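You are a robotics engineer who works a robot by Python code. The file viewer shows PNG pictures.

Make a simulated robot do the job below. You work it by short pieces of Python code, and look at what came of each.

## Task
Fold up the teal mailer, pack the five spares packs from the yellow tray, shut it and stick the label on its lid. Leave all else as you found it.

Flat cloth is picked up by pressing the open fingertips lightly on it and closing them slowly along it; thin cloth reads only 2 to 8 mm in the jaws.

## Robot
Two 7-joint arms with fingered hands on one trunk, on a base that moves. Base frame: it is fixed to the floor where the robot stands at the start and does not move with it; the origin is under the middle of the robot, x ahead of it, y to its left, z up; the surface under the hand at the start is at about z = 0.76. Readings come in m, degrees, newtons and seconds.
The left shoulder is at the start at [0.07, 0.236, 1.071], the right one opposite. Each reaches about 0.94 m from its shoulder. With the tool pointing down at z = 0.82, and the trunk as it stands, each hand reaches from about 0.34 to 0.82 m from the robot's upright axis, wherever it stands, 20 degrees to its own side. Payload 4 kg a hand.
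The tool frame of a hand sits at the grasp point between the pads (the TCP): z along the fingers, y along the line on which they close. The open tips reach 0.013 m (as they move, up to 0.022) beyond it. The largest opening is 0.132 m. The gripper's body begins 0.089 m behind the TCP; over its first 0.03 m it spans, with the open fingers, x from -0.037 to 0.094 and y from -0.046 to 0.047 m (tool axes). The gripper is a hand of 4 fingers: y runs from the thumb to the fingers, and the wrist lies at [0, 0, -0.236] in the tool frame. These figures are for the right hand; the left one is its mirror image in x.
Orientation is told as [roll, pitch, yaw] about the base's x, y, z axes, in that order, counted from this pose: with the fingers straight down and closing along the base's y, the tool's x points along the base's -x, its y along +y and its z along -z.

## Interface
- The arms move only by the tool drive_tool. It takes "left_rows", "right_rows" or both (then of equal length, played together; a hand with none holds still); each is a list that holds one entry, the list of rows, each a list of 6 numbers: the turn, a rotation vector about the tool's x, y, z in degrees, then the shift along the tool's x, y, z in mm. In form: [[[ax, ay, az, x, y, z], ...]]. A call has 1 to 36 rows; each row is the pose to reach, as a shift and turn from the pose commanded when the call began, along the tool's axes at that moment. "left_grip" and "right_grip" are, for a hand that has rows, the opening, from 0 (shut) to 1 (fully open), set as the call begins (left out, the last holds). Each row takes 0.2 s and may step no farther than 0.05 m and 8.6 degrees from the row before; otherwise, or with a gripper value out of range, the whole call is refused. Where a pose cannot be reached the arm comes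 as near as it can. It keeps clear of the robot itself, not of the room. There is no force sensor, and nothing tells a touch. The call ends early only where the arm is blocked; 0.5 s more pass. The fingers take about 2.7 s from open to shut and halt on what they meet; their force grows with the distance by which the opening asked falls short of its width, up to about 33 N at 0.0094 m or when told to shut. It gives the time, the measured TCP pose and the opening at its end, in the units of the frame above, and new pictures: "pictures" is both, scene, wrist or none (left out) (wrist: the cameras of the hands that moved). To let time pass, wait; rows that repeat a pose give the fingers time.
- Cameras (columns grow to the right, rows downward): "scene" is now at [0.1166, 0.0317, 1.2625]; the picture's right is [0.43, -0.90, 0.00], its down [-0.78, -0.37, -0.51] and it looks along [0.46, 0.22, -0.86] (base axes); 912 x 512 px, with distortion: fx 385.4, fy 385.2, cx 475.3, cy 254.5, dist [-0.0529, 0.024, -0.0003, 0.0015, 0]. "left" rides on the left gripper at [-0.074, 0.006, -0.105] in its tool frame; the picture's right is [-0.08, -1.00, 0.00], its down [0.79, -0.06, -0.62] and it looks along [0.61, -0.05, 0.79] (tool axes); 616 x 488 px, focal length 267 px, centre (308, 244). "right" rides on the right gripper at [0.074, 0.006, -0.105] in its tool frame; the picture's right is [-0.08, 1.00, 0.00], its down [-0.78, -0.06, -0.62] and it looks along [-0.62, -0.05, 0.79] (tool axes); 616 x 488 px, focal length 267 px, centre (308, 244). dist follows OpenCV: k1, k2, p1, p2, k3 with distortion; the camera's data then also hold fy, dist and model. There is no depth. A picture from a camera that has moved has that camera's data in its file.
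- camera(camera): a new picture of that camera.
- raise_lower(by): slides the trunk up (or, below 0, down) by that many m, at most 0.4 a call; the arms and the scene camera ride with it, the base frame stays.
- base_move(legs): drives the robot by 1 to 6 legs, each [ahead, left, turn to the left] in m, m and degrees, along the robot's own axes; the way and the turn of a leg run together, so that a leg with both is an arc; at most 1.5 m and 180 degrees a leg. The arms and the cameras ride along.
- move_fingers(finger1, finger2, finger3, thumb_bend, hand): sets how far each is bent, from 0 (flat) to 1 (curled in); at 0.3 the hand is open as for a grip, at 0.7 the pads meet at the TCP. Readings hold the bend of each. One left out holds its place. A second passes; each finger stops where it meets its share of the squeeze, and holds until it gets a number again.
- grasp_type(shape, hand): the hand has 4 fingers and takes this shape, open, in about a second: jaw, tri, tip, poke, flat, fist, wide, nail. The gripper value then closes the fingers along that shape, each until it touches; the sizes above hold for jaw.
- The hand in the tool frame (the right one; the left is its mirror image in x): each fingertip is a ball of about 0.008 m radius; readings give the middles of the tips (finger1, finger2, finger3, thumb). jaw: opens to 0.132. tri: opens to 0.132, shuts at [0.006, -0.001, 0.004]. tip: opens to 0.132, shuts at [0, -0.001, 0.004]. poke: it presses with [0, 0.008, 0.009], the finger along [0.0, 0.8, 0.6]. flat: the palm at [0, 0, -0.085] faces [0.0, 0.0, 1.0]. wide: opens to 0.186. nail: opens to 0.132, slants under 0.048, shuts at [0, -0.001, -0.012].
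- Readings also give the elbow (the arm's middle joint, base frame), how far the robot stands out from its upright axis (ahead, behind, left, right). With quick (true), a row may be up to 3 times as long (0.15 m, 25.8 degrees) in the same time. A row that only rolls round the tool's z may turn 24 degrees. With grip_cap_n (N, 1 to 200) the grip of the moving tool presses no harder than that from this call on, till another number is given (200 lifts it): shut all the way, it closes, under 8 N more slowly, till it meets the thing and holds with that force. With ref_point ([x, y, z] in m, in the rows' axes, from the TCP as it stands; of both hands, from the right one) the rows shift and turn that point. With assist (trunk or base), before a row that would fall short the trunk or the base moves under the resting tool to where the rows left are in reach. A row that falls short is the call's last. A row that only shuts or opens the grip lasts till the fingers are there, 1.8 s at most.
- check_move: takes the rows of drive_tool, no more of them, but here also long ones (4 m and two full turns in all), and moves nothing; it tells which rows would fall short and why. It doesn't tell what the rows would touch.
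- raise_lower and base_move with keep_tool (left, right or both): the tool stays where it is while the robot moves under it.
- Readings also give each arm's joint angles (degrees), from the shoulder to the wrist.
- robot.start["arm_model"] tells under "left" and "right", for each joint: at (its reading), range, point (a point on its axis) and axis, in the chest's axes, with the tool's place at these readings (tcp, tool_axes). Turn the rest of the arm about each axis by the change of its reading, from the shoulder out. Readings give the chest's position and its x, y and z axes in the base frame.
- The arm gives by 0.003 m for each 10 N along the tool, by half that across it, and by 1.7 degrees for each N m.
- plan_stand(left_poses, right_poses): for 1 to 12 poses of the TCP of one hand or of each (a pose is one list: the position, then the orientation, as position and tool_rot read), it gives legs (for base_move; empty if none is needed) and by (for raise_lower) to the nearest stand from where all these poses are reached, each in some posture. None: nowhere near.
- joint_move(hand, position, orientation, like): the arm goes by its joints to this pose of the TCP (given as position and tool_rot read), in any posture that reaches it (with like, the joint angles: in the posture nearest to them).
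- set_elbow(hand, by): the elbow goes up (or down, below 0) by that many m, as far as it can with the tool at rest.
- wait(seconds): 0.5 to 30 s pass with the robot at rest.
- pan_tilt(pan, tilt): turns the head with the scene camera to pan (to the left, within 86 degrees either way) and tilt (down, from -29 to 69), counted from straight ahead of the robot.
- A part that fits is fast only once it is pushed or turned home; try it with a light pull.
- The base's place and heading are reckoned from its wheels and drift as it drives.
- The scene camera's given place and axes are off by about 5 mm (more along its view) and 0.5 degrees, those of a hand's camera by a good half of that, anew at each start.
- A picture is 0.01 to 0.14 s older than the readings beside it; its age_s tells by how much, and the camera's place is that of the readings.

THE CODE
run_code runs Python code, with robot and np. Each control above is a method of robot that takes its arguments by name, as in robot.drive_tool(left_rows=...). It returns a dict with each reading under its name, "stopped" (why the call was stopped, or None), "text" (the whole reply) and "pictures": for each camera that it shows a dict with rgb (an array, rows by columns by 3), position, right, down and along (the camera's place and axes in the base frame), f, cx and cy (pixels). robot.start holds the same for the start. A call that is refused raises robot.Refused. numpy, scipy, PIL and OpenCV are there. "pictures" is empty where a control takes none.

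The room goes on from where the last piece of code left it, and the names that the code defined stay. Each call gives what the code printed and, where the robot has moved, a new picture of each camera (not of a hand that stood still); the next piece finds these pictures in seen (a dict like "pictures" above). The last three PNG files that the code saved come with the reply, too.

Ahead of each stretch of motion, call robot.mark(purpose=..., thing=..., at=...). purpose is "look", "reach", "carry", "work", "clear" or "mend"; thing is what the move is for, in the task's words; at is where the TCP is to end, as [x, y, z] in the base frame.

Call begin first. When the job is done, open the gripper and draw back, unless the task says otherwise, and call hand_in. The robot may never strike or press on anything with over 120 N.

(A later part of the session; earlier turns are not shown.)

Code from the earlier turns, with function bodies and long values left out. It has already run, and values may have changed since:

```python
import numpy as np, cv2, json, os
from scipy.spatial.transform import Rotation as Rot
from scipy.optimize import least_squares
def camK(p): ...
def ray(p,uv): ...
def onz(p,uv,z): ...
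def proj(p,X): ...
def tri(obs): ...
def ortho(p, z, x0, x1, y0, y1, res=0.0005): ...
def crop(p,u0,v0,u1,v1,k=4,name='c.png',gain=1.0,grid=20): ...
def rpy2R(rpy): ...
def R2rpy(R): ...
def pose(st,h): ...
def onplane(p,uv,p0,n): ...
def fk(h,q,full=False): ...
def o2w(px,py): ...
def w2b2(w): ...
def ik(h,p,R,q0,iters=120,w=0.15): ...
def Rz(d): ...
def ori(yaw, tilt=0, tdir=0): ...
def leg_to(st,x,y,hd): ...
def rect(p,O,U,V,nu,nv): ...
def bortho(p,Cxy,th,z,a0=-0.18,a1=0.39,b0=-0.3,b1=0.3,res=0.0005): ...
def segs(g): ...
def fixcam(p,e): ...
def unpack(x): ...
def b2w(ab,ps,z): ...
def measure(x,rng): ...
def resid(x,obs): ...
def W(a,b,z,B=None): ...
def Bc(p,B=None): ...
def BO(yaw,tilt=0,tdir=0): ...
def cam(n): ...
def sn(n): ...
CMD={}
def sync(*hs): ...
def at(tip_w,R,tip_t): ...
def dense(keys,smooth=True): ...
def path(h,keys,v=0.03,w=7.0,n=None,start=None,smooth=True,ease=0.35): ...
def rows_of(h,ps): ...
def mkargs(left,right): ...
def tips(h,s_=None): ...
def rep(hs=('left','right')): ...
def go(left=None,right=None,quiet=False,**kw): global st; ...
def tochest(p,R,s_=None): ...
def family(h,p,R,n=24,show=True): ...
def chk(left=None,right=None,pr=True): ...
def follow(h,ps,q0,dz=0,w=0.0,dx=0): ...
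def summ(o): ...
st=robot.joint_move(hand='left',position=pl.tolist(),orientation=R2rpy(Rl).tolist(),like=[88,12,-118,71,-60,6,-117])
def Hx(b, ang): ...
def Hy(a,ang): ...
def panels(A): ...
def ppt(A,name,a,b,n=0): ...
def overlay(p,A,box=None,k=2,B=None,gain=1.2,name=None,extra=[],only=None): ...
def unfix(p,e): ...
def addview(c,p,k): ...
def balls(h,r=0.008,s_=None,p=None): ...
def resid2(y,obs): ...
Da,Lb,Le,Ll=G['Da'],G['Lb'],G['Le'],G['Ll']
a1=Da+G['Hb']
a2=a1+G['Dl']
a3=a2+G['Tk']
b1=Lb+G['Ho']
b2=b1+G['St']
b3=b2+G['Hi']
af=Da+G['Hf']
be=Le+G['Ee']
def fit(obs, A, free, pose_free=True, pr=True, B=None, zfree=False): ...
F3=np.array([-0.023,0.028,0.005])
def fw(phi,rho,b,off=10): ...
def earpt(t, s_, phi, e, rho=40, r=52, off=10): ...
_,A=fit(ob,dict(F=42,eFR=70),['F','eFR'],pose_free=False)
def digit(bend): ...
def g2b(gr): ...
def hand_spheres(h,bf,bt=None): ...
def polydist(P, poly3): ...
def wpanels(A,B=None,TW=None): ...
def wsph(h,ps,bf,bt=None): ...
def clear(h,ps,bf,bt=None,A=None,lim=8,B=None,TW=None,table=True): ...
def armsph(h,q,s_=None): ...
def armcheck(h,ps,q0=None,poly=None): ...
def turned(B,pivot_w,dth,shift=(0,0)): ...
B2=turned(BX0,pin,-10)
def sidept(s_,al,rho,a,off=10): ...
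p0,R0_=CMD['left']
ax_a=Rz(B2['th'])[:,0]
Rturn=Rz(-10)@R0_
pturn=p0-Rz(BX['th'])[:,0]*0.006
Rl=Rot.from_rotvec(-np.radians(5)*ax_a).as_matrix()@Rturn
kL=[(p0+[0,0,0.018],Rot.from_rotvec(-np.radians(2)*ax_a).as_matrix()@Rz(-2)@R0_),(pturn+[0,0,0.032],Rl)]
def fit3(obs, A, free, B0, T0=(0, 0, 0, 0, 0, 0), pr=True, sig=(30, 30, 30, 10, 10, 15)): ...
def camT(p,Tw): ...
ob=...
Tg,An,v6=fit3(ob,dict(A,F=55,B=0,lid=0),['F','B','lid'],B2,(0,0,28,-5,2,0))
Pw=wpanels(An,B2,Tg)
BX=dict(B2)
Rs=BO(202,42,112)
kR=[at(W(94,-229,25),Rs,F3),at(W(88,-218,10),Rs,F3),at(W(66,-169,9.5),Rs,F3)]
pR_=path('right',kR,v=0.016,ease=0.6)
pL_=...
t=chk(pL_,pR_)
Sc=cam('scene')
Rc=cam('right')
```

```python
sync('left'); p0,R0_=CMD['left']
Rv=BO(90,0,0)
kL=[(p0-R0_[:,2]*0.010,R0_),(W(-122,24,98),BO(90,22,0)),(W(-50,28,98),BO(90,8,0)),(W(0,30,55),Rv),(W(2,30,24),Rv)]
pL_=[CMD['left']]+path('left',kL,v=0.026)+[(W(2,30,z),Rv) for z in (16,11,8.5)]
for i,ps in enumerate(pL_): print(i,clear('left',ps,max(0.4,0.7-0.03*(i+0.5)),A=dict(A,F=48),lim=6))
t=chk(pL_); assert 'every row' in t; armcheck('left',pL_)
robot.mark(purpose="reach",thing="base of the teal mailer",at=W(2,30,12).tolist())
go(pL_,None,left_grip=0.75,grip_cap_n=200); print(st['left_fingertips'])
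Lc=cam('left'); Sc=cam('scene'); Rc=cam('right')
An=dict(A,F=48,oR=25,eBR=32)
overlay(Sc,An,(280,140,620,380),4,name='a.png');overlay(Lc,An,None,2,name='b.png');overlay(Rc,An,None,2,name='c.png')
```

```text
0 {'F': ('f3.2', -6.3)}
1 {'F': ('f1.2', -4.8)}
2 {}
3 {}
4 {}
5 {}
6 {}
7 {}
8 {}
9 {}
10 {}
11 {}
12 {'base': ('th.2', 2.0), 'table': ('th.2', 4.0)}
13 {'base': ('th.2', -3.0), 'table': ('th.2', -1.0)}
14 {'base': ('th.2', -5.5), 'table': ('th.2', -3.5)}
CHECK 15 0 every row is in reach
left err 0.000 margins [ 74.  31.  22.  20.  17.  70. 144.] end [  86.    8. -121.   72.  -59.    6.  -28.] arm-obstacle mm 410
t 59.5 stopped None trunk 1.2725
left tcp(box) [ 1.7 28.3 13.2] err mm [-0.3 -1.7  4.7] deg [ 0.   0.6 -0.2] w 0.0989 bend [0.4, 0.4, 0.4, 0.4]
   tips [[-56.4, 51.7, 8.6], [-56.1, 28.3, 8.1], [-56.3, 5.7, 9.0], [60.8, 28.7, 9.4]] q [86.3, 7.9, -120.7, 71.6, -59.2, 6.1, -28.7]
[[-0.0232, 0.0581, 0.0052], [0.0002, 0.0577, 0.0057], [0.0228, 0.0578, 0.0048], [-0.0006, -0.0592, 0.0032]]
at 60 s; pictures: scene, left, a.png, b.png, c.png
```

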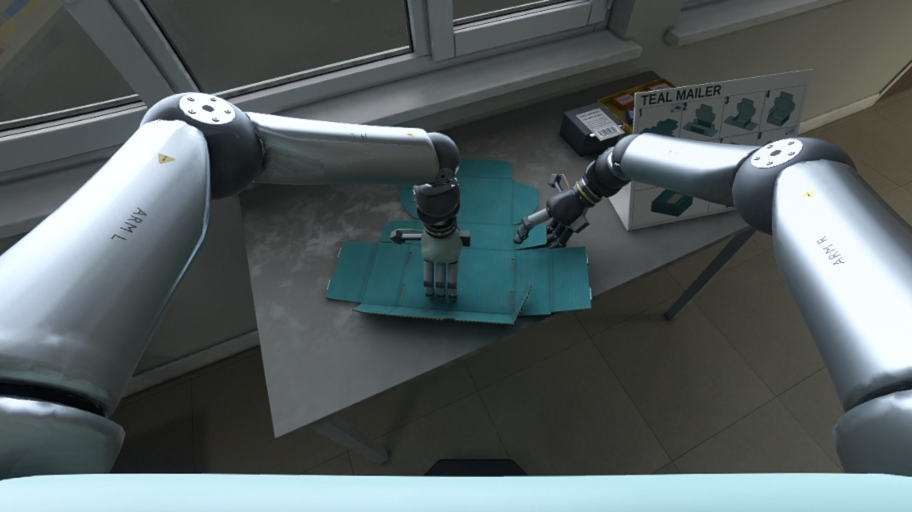

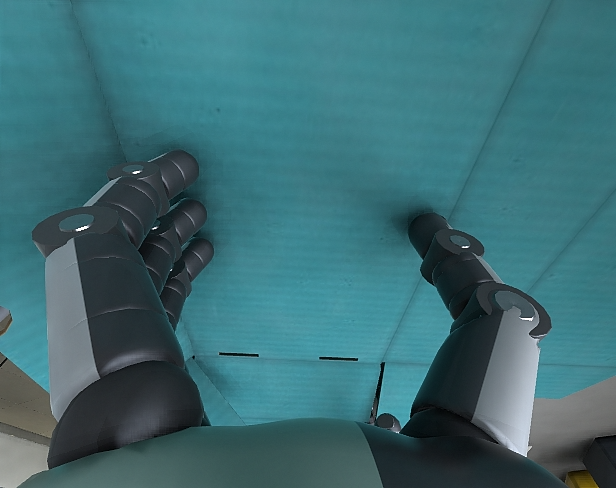

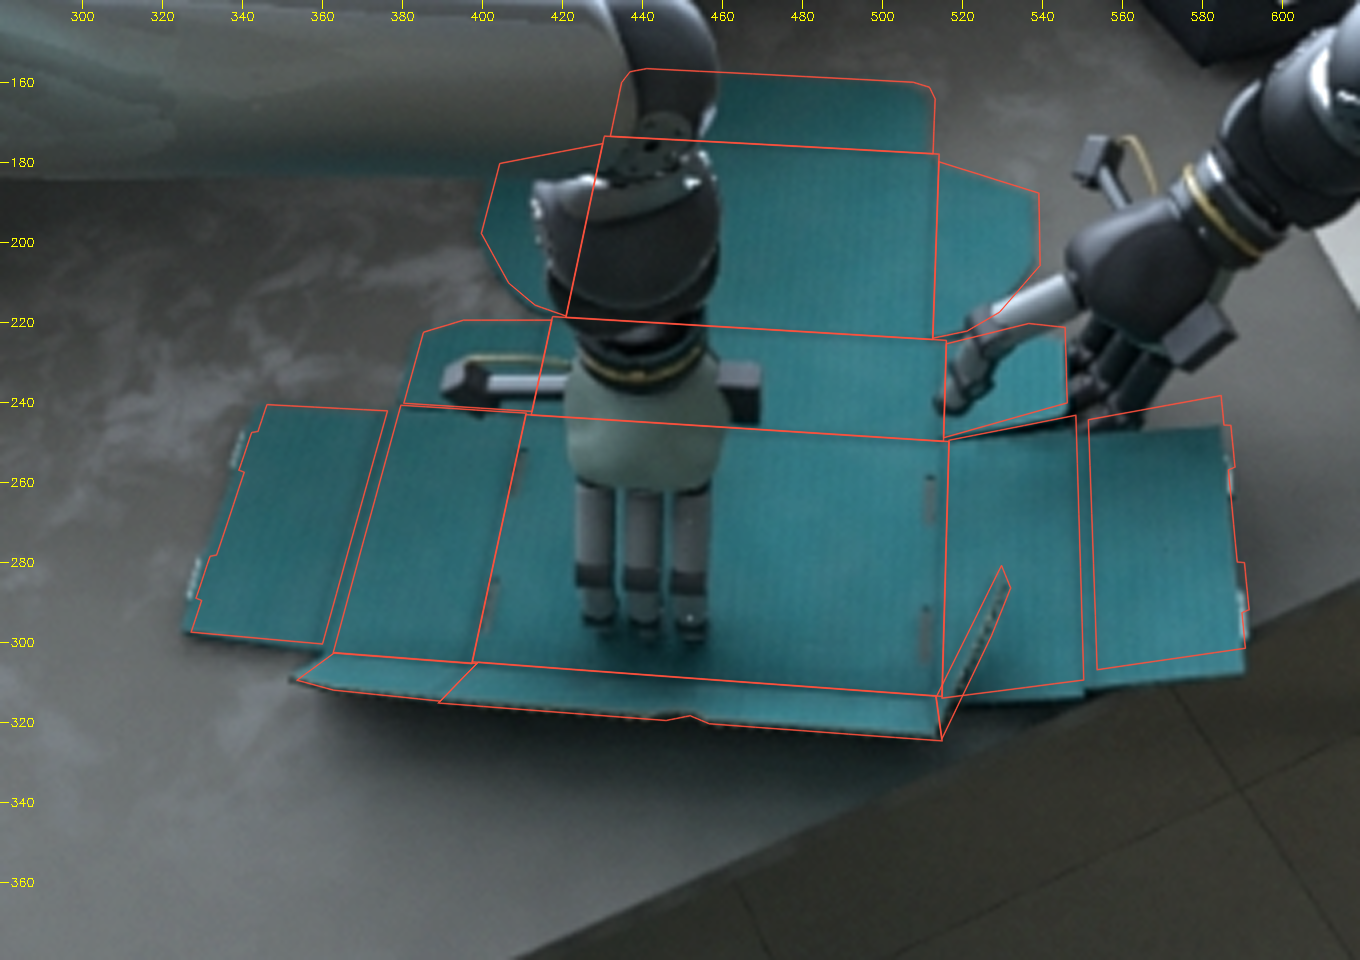

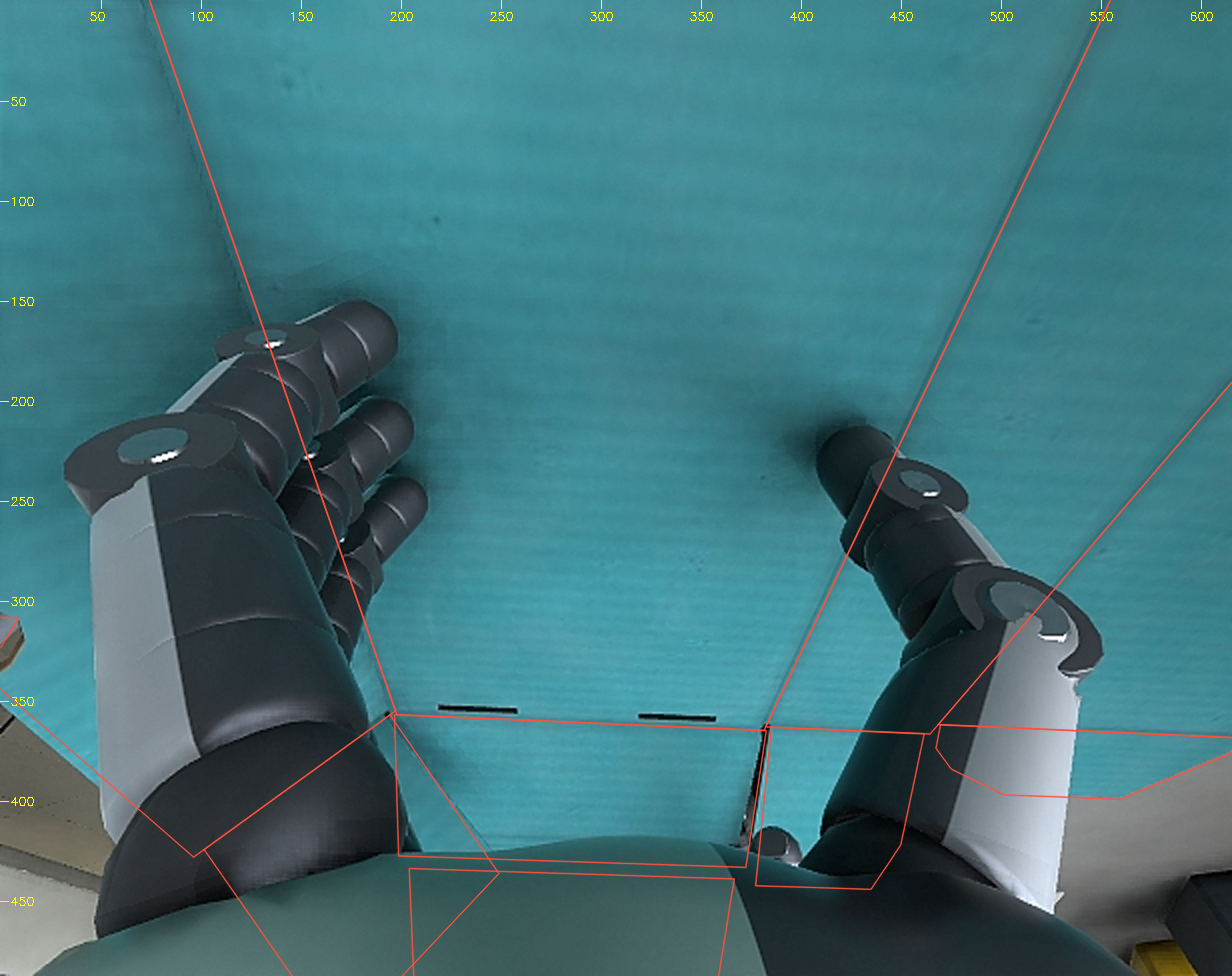

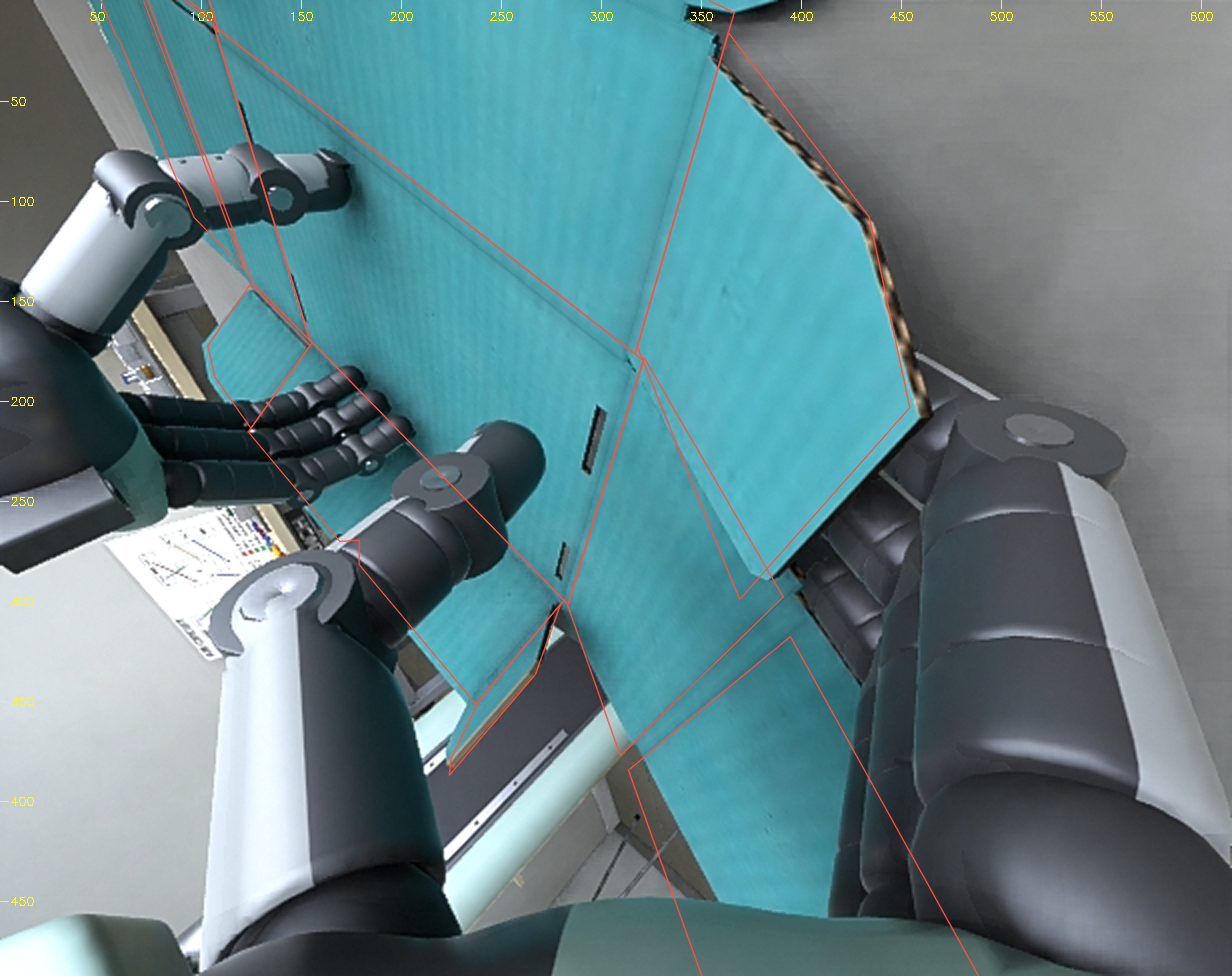

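```python
BX['c']=BX['c']+Rz(BX['th'])[:2,:2]@np.array([-0.001,0.0015])
sync('right')
ks=[at(W(*sidept(-1,al,50,66)),BO(202,42,112),F3) for al in (32,48,65,82,98)]
pR_=path('right',ks,v=0.011); t=chk(None,pR_); assert 'every row' in t
robot.mark(purpose="work",thing="right side wall and back ear of the teal mailer",at=ks[-1][0].tolist())
go(None,pR_); rep(['left'])
Lc=cam('left'); Sc=cam('scene'); Rc=cam('right')
An=dict(F=50,eFR=98,oR=98,eBR=112)
overlay(Sc,An,(380,140,620,340),5,name='a.png');overlay(Rc,An,None,2,name='c.png')
```

```text
CHECK 0 8 every row is in reach
t 61.7 stopped None trunk 1.271
right tcp(box) [  82.3 -100.8   76.4] err mm [ 1.5 -2.7  3. ] deg [ 0.   0.  -0.2] w 0.0396 bend [0.59, 0.58, 0.59, 0.58]
   tips [[109.1, -106.8, 55.6], [89.4, -116.4, 54.2], [67.1, -125.4, 54.4], [73.8, -78.9, 93.2]] q [85.9, 18.7, -129.0, 53.0, -24.2, 54.8, -135.9]
t 61.7 stopped None trunk 1.271
left tcp(box) [ 2.5 26.8 13.1] err mm [-0.5 -1.7  4.6] deg [ 0.   0.5 -0.2] w 0.0988 bend [0.4, 0.4, 0.4, 0.4]
   tips [[-55.1, 50.0, 8.5], [-54.2, 26.6, 7.9], [-55.2, 4.0, 8.2], [62.7, 27.1, 9.4]] q [86.3, 8.0, -120.7, 71.5, -59.1, 6.3, -28.8]
at 62 s; pictures: scene, right, a.png, c.png
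```

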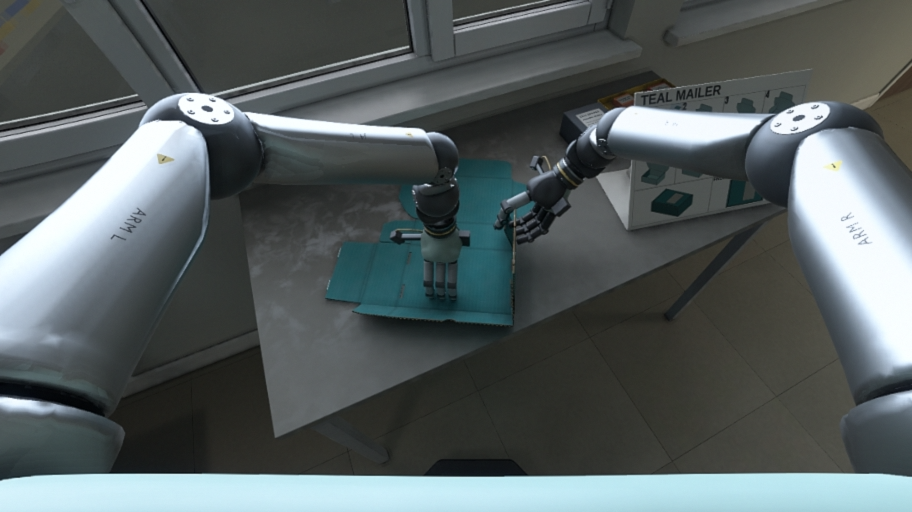

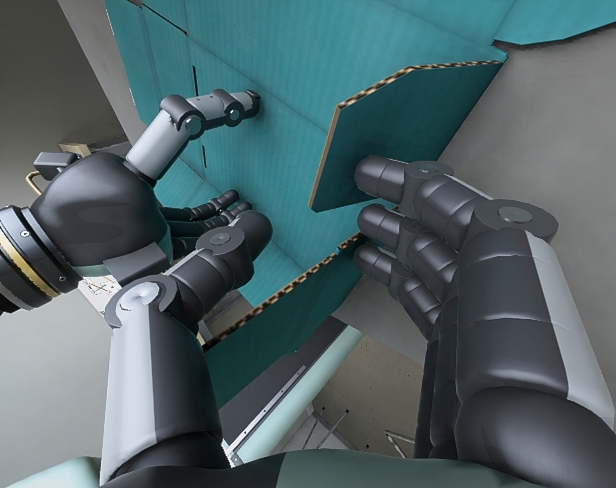

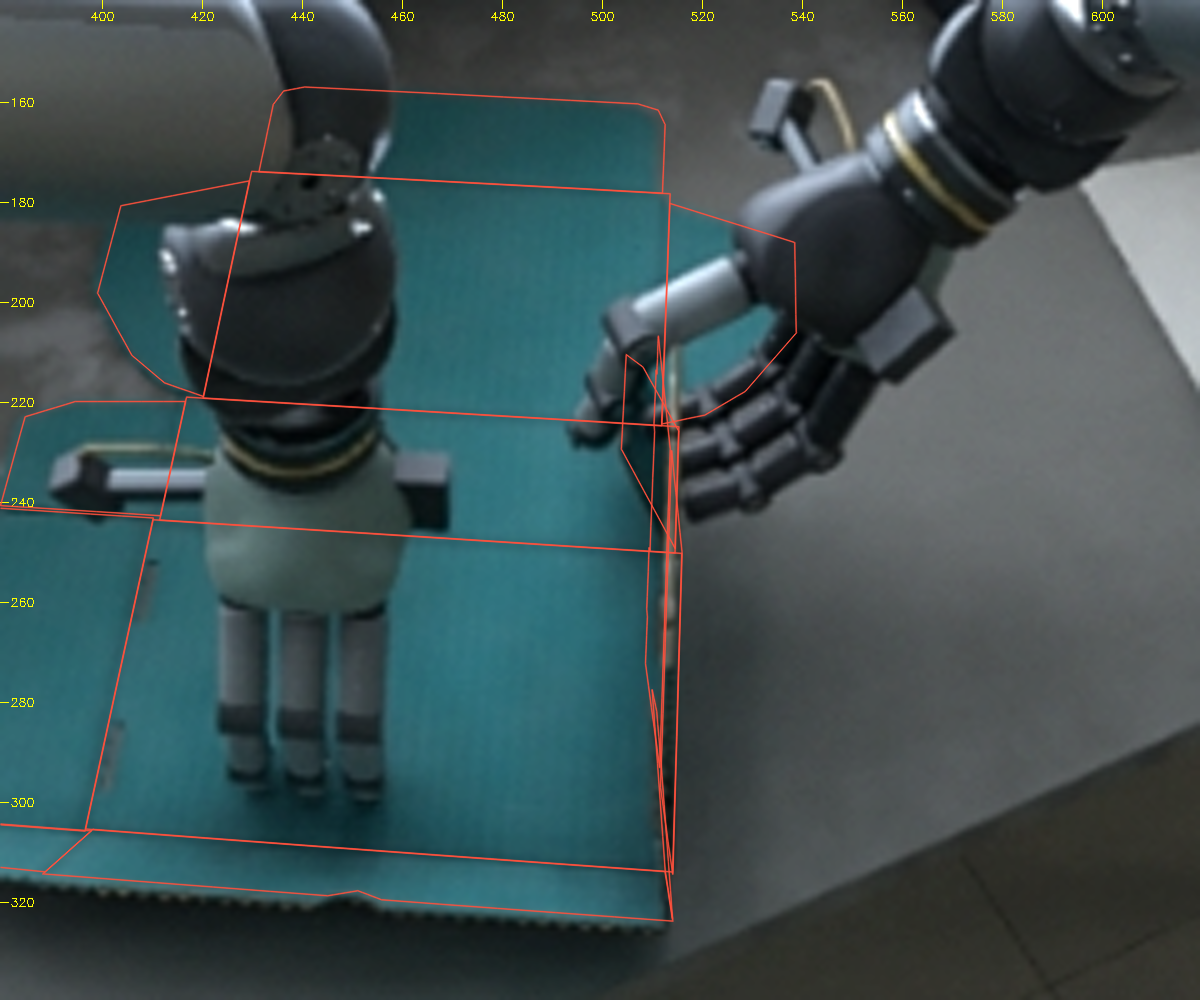

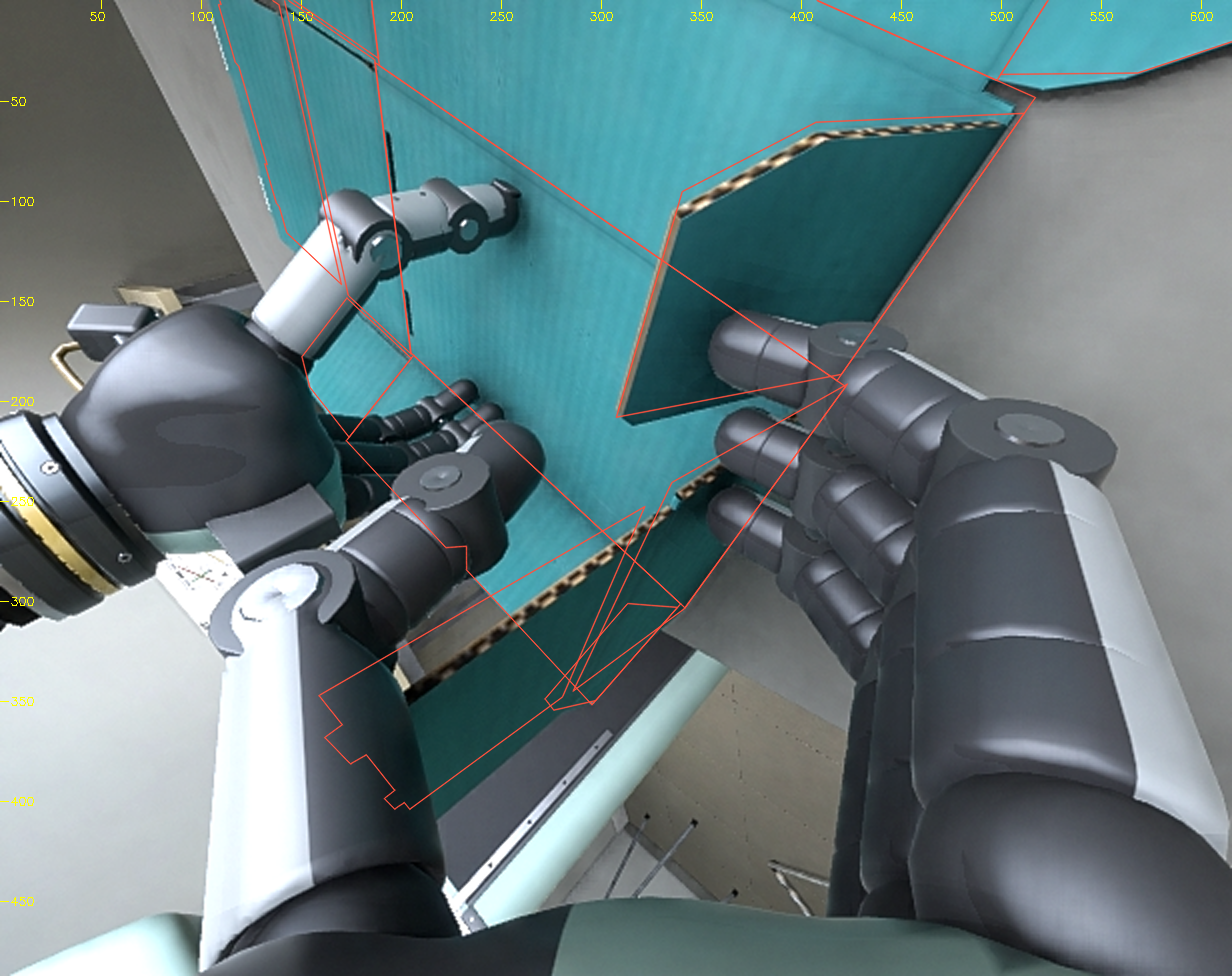

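```python
def bear(s_,e,r,a,off=10):
    f=np.radians(e); return np.array([a,s_*(Le+r*np.cos(f)+off*np.sin(f)),r*np.sin(f)-off*np.cos(f)])
Rs2=BO(195,42,105)
ks=[at(W(80,-127,51),BO(200,42,110),F3),at(W(95,-124,50),Rs2,F3)]+[at(W(*bear(-1,e,r_,95)),Rs2,F3) for e,r_ in ((115,48),(135,46),(152,45))]
pR_=path('right',ks,v=0.012); t=chk(None,pR_); assert 'every row' in t
for ps in ks: print(clear('right',ps,0.58,A=dict(F=48,oR=50),lim=6))
robot.mark(purpose="work",thing="right back ear of the teal mailer",at=ks[-1][0].tolist())
go(None,pR_)
Lc=cam('left'); Sc=cam('scene'); Rc=cam('right')
An=dict(F=48,eFR=68,oR=48,eBR=155)
overlay(Sc,An,(380,140,620,340),5,name='a.png');overlay(Rc,An,None,2,name='c.png')
```

```text
CHECK 0 9 every row is in reach
{}
{}
{}
{}
{}
t 64.0 stopped None trunk 1.2716
right tcp(box) [114.6 -60.   54.1] err mm [ 1.9 -0.9  1.7] deg [-0.1 -0.3  0.2] w 0.0399 bend [0.59, 0.58, 0.59, 0.58]
   tips [[141.7, -70.3, 32.9], [120.0, -76.4, 32.0], [96.8, -82.7, 32.0], [108.5, -37.2, 70.8]] q [80.0, 11.3, -126.6, 40.0, -22.2, 54.5, -130.2]
at 64 s; pictures: scene, right, a.png, c.png
```

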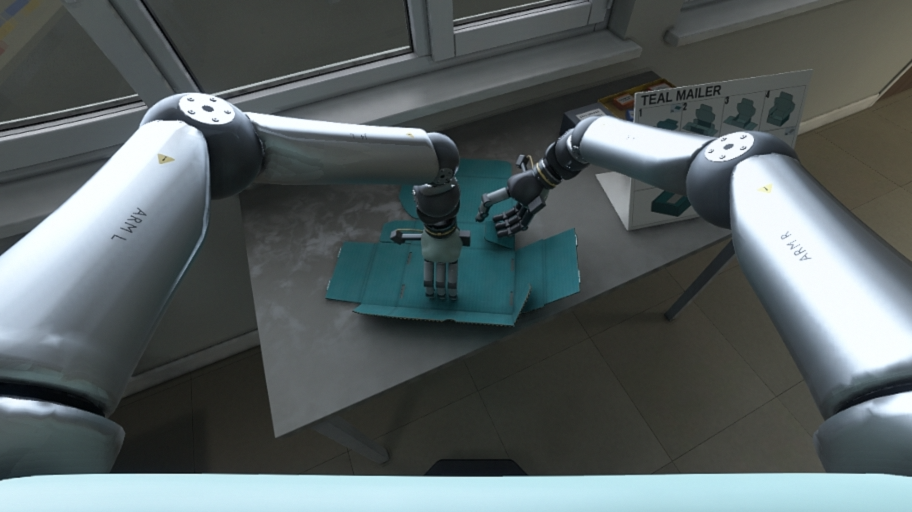

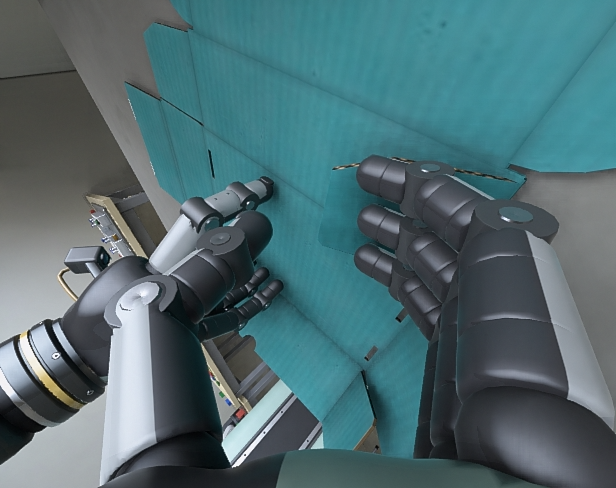

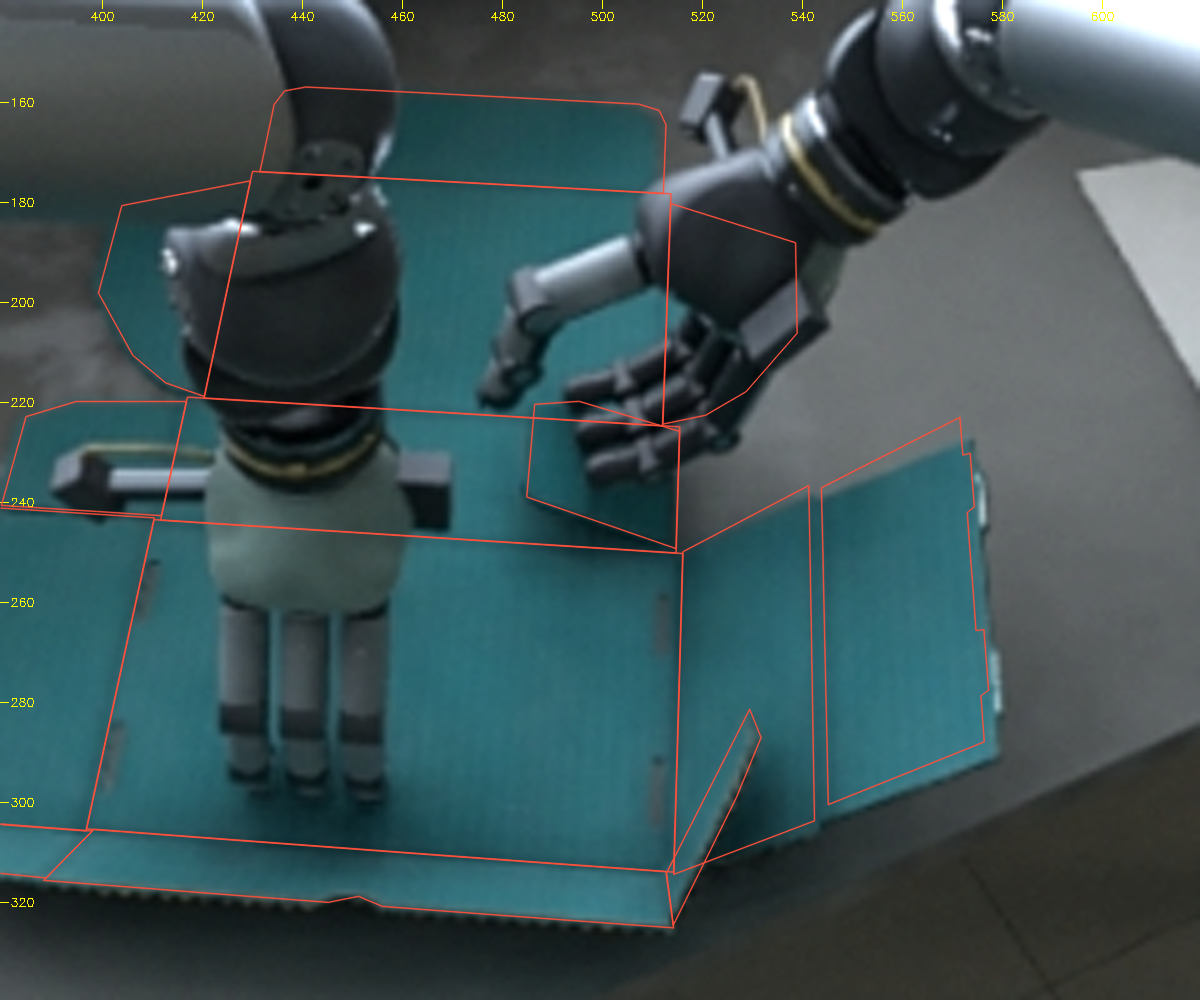

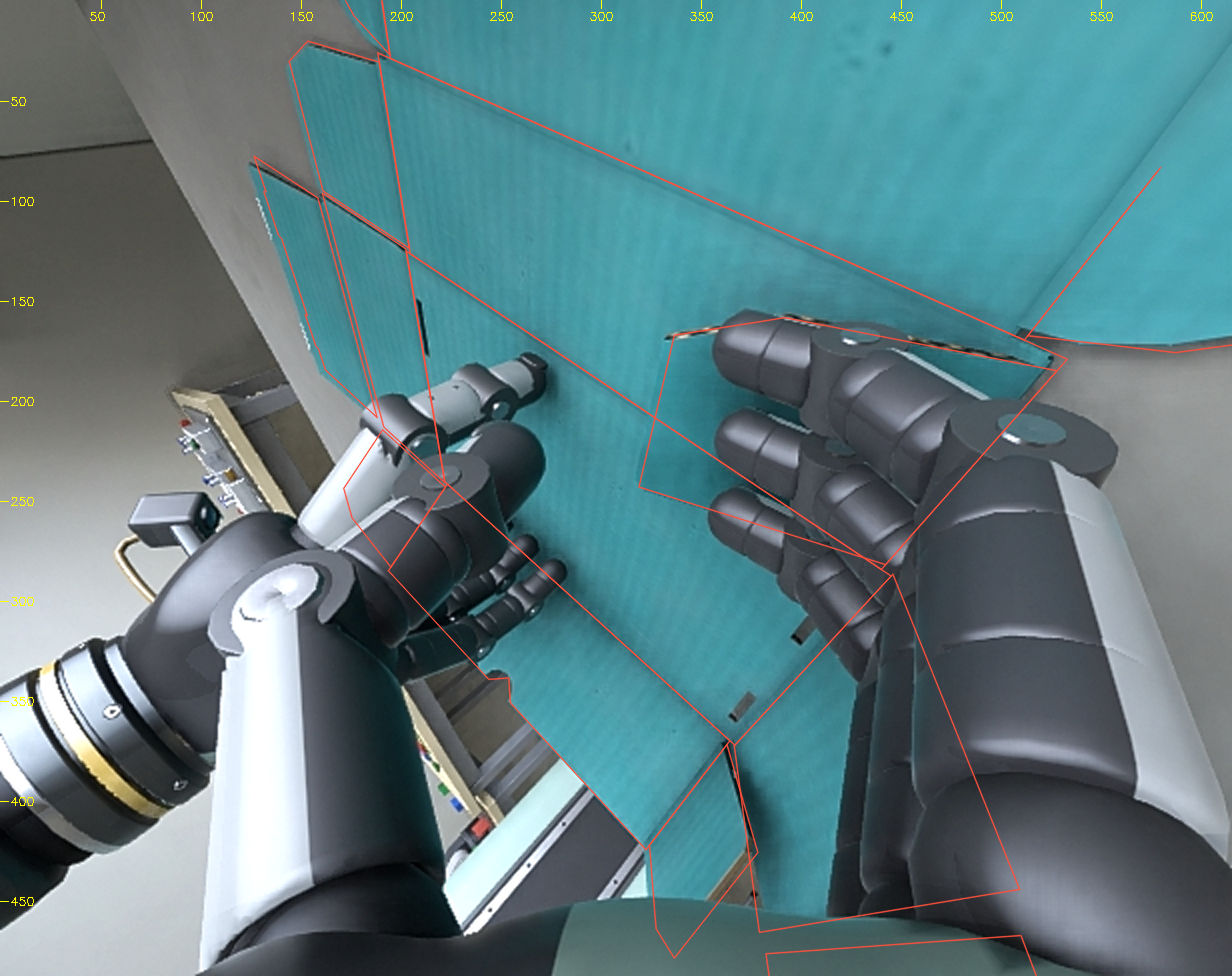

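```python
def handgap(pl,pr_,bl,br,ql=None,qr=None):
    N1,P1_,r1=wsph('left',pl,bl); N2,P2_,r2=wsph('right',pr_,br)
    if ql is not None:
        a,ra=armsph('left',ql); P1_=np.r_[P1_,a]; r1=np.r_[r1,ra]; N1=N1+['arm']*len(a)
        a,ra=armsph('right',qr); P2_=np.r_[P2_,a]; r2=np.r_[r2,ra]; N2=N2+['arm']*len(a)
    D=np.linalg.norm(P1_[:,None]-P2_[None],axis=2)-r1[:,None]-r2[None]; i,j=np.unravel_index(D.argmin(),D.shape)
    return round(D.min()*1000),N1[i],N2[j]
def bends(h,gr,n):
    b0=np.mean(st[h+'_bend']); b1_=b0 if gr is None else g2b(gr)
    return [b0+np.clip(b1_-b0,-0.03*(i+0.5),0.03*(i+0.5)) for i in range(n)]
def vet(pl,pr_,gl=None,gr=None,A=None,lim=6,skip=(),bl=None,br=None):
    n=max(len(pl or []),len(pr_ or [])); P={}
    for h,ps in (('left',pl),('right',pr_)):
        ps=list(ps or [CMD[h]]); P[h]=ps+[ps[-1]]*(n-len(ps))
    bb={'left':[bl]*n if bl else bends('left',gl,n),'right':[br]*n if br else bends('right',gr,n)}; O={}
    for h,ps in (('left',pl),('right',pr_)):
        O[h]=armcheck(h,P[h]) if ps else [(np.array(st[h+'_joint angles']),0,0)]*n
        if ps:
            for i,p in enumerate(P[h][:len(ps)]):
                c={k:v for k,v in clear(h,p,bb[h][i],A=A,lim=lim).items() if k not in skip}
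                if c: print('  ',h,i,c)
    gs=[handgap(P['left'][i],P['right'][i],bb['left'][i],bb['right'][i],O['left'][i][0],O['right'][i][0])+(i,) for i in range(n)]
    print('hand gap',min(gs)); return chk(pl,pr_)
A=dict(F=48,eFR=68,oR=45,eBR=80)
ks=[at(W(*bear(-1,166,45,95)),Rs2,F3)]
pa=path('right',ks,n=2)
k2=[at(W(95,-95,80),Rs2,F3),(W(70,-80,135),BO(180,32,90))]
pa+=path('right',k2,v=0.03,start=ks[-1])
t=vet(None,pa,A=dict(A,eBR=168))
if 'every row' in t:
    go(None,pa[:2]); Ra=cam('right')
    robot.mark(purpose="clear",thing="right back ear of the teal mailer",at=k2[-1][0].tolist())
    go(None,pa[2:])
    Lc=cam('left'); Sc=cam('scene'); Rc=cam('right')
    overlay(Ra,dict(A,eBR=168),(250,100,616,350),3,name='a.png');overlay(Rc,A,None,2,name='c.png')
```

```text
right err 0.000 margins [75. 32. 20. 35. 49. 59. 42.] end [  95.   29. -119.   82.  -35.   23. -114.] arm-obstacle mm 130
   right 0 {'eBR': ('f1.2', 4.7)}
   right 1 {'eBR': ('f1.2', -0.5)}
hand gap (45, 'aux', 'th.2', 7)
CHECK 0 8 every row is in reach
t 65.6 stopped None trunk 1.2716
right tcp(box) [114.6 -54.4  43.6] err mm [ 1.9 -1.5  0.6] deg [-0.1 -0.3  0.2] w 0.0403 bend [0.58, 0.58, 0.59, 0.58]
   tips [[141.9, -65.1, 22.2], [120.0, -70.8, 21.5], [96.8, -77.1, 21.5], [108.5, -31.6, 60.3]] q [78.4, 9.4, -127.0, 36.9, -21.4, 55.3, -129.9]
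t 68.1 stopped None trunk 1.2686
right tcp(box) [ 71.1 -82.8 135.3] err mm [ 1.1 -2.8  0.3] deg [ 0.   0.1 -0.1] w 0.0405 bend [0.58, 0.58, 0.59, 0.58]
   tips [[94.4, -103.7, 117.0], [71.8, -103.5, 116.4], [47.7, -103.5, 116.6], [71.4, -56.7, 147.7]] q [94.2, 29.5, -116.9, 81.7, -36.8, 22.6, -114.8]
at 68 s; pictures: scene, right, a.png, c.png
```

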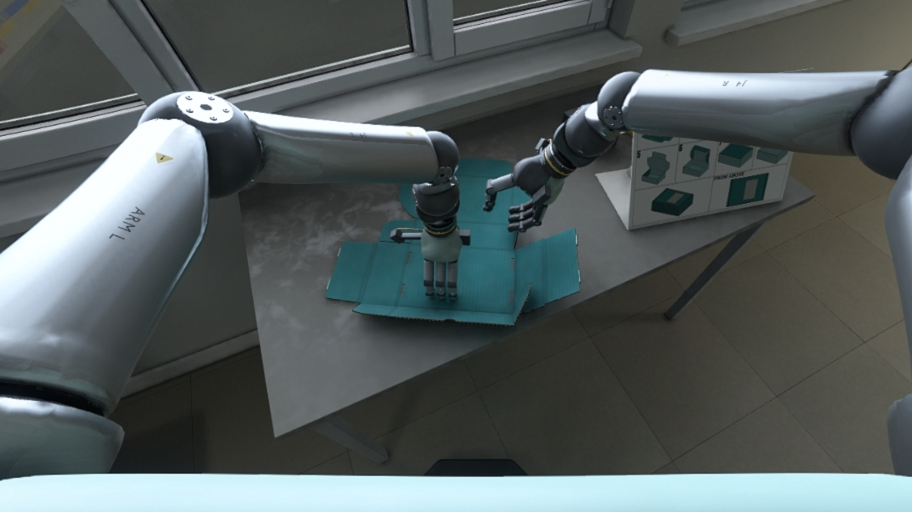

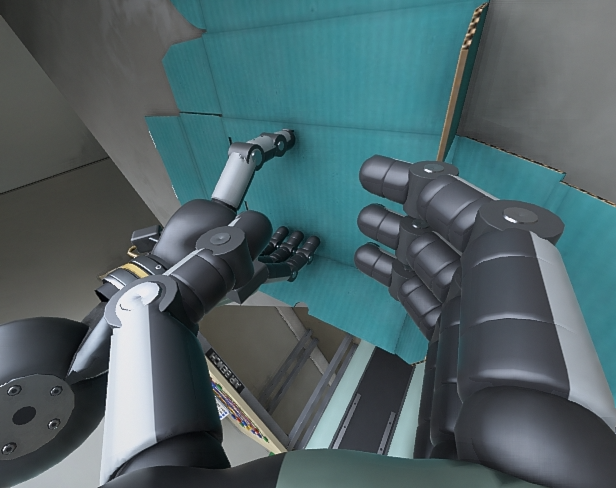

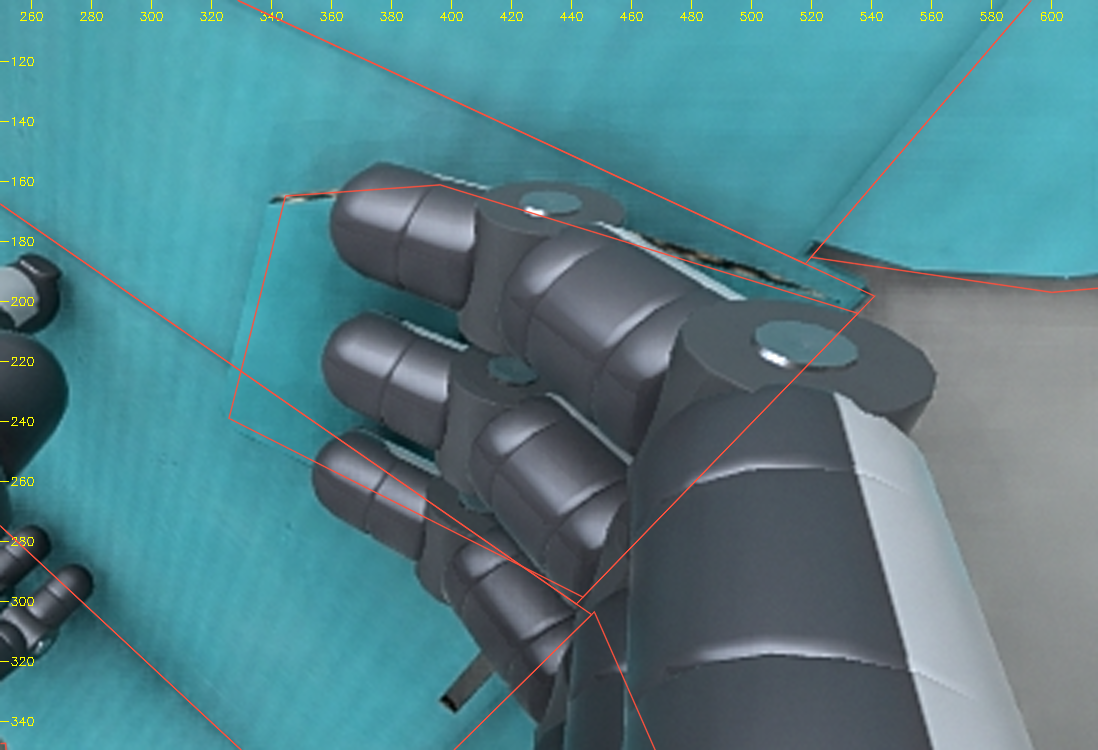

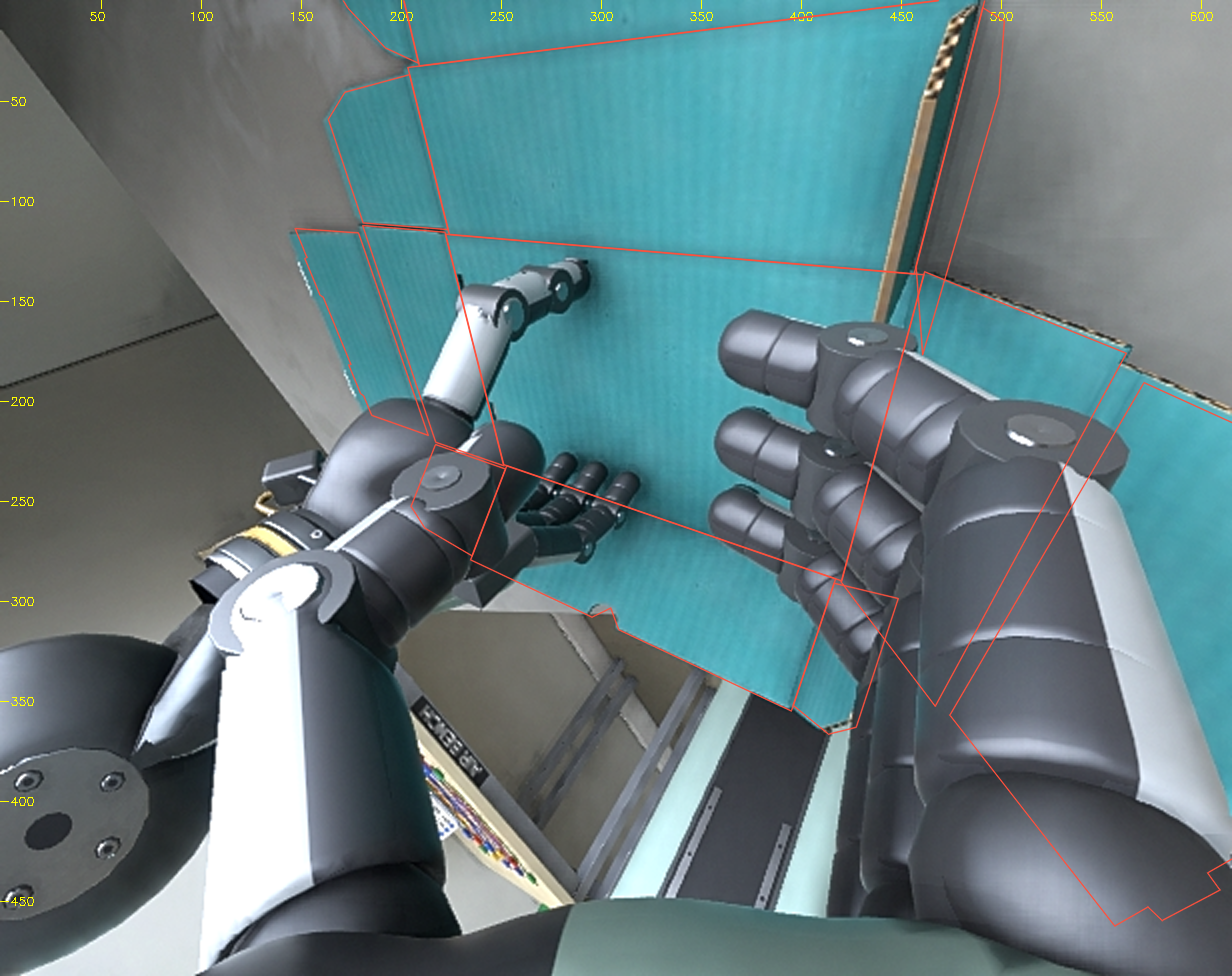

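```python
ob=[(Rc,'eBR',(Da+55,-be),(464,49)),(Rc,'oR',(Da+1,-b1),(565,173)),(Rc,'iR',((75,-b2),(74,-b3)),(610,202)),(Rc,'F',((-af,-20),(-af,-110)),(360,337))]
_,A=fit(ob,dict(A,eBR=92,iR=0),['eBR','oR','iR','F'],pose_free=False)
sync('right'); CMD['left']=(CMD['left'][0],CMD['left'][1])
F3L=np.array([0.023,0.028,0.005])
def fpin(b,phi,tl,rho=52):
    Rp=BO(90,tl,0); return (fw(phi,rho,b,off=1)-Rp@np.array([0,-0.001,0.005]),Rp)
pinR=fpin(-18,49,31)
kR=[(W(-30,-55,140),BO(125,22,35)),(pinR[0]-pinR[1][:,2]*0.058,pinR[1]),pinR]
ReL=BO(90,29,-32)
kL=[(W(2,32,60),Rv),(W(-45,110,110),BO(90,16,-32)),(W(-110,175,98),ReL),at(W(-140,168,45),ReL,F3L),at(W(-126,168,19),ReL,F3L)]
pR_=path('right',kR,v=0.032); pL_=path('left',kL,v=0.035,n=len(pR_)-2)
t=vet(pL_,pR_,0.3,0.35,A=A)
```

```text
shift(box mm) [-0.  0.] dth 0.0 dz -0.0 {'eBR': 89.0, 'oR': 43.7, 'iR': -9.8, 'F': 43.4} res [-0.  -0.6  0.2  2.3  0.   0. ]
left err 0.000 margins [ 73.  32.  20.  16.  21.  90. 114.] end [  85.   63. -127.  118.  -21.  -24.  -58.] arm-obstacle mm 413
   left 13 {'eFL': ('f3.2', 4.0)}
   left 15 {'table': ('f1.2', 1.2)}
right err 0.000 margins [76. 13. 22. 25.  1. 77. 62.] end [  88.   -8. -125.  106.  -75.  -38.   34.] arm-obstacle mm 239
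hand gap (39, 'aux', 'th.0', 2)
CHECK 16 18 every row is in reach
at 68 s; pictures: scene
```

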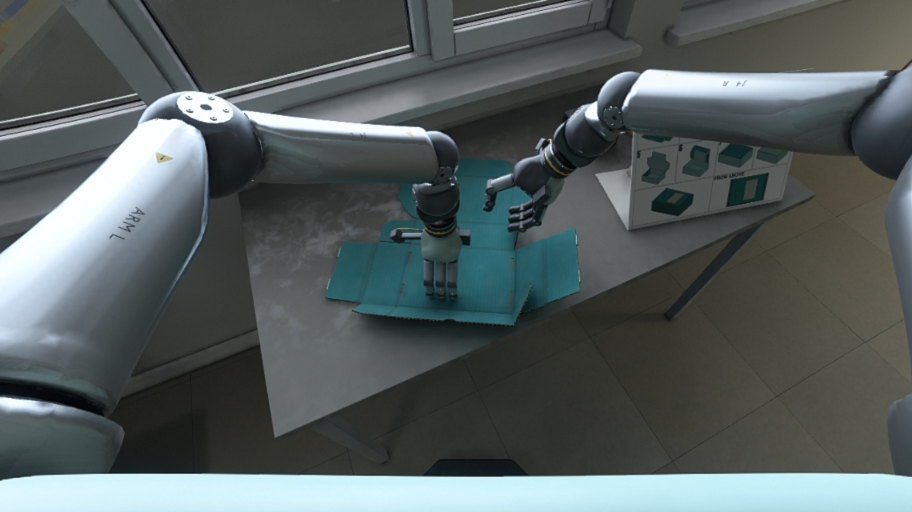

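```python
pinR=fpin(-18,47,30)
kR=[(W(-30,-55,140),BO(125,22,35)),(pinR[0]-pinR[1][:,2]*0.058,pinR[1]),pinR]
kL=[(W(2,32,60),Rv),(W(-45,110,110),BO(90,16,-32)),(W(-114,175,98),ReL),at(W(-146,168,47),ReL,F3L),at(W(-133,168,24),ReL,F3L)]
pR_=path('right',kR,v=0.032); pL_=path('left',kL,v=0.035,n=len(pR_)-2)
t=vet(pL_,pR_,0.3,0.35,A=dict(A,F=45)); assert 'every row' in t
robot.mark(purpose="reach",thing="front wall and left front ear of the teal mailer",at=pinR[0].tolist())
go(pL_,pR_,left_grip=0.3,right_grip=0.35)
go(None,[CMD['right']],right_grip=0.0,grip_cap_n=20)
Lc=cam('left'); Sc=cam('scene'); Rc=cam('right')
overlay(Lc,dict(A,F=47),None,2,name='a.png');overlay(Rc,dict(A,F=47),None,2,name='b.png')
```

```text
left err 0.000 margins [ 73.  32.  20.  15.  21.  90. 114.] end [  85.   64. -127.  120.  -22.  -24.  -58.] arm-obstacle mm 413
right err 0.000 margins [76. 14. 23. 25.  1. 77. 62.] end [  87.   -7. -124.  106.  -75.  -38.   33.] arm-obstacle mm 239
hand gap (40, 'aux', 'th.0', 2)
CHECK 16 18 every row is in reach
t 72.9 stopped None trunk 1.2731
left tcp(box) [-107.5  194.    34.7] err mm [0.8 0.9 0.7] deg [-0.1 -0.2 -0.2] w 0.0395 bend [0.58, 0.58, 0.58, 0.58]
   tips [[-128.1, 213.9, 13.5], [-129.8, 190.7, 19.7], [-132.2, 168.9, 24.3], [-79.1, 195.4, 44.5]] q [78.9, 65.7, -120.1, 119.2, -23.6, -25.0, -60.2]
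right tcp(box) [-118.9  -19.6   39.9] err mm [-0.7 -1.6 -1.3] deg [-0.4 -0.2  0. ] w 0.0472 bend [0.56, 0.56, 0.56, 0.55]
   tips [[-143.8, -41.9, 20.2], [-143.0, -19.2, 19.9], [-143.3, 3.3, 19.3], [-89.2, -19.5, 53.7]] q [89.0, -9.7, -127.0, 106.4, -71.9, -36.8, 35.0]
t 75.4 stopped None trunk 1.2731
right tcp(box) [-118.5  -18.8   40. ] err mm [-0.3 -0.8 -1.2] deg [-0.4 -0.2  0. ] w 0.0001 bend [0.71, 0.71, 0.71, 0.69]
   tips [[-120.7, -41.7, 33.6], [-119.8, -18.9, 33.0], [-121.2, 4.0, 32.7], [-108.5, -19.0, 42.3]] q [89.0, -9.8, -126.9, 106.3, -71.8, -36.7, 34.9]
at 75 s; pictures: scene, right, left, a.png, b.png
```

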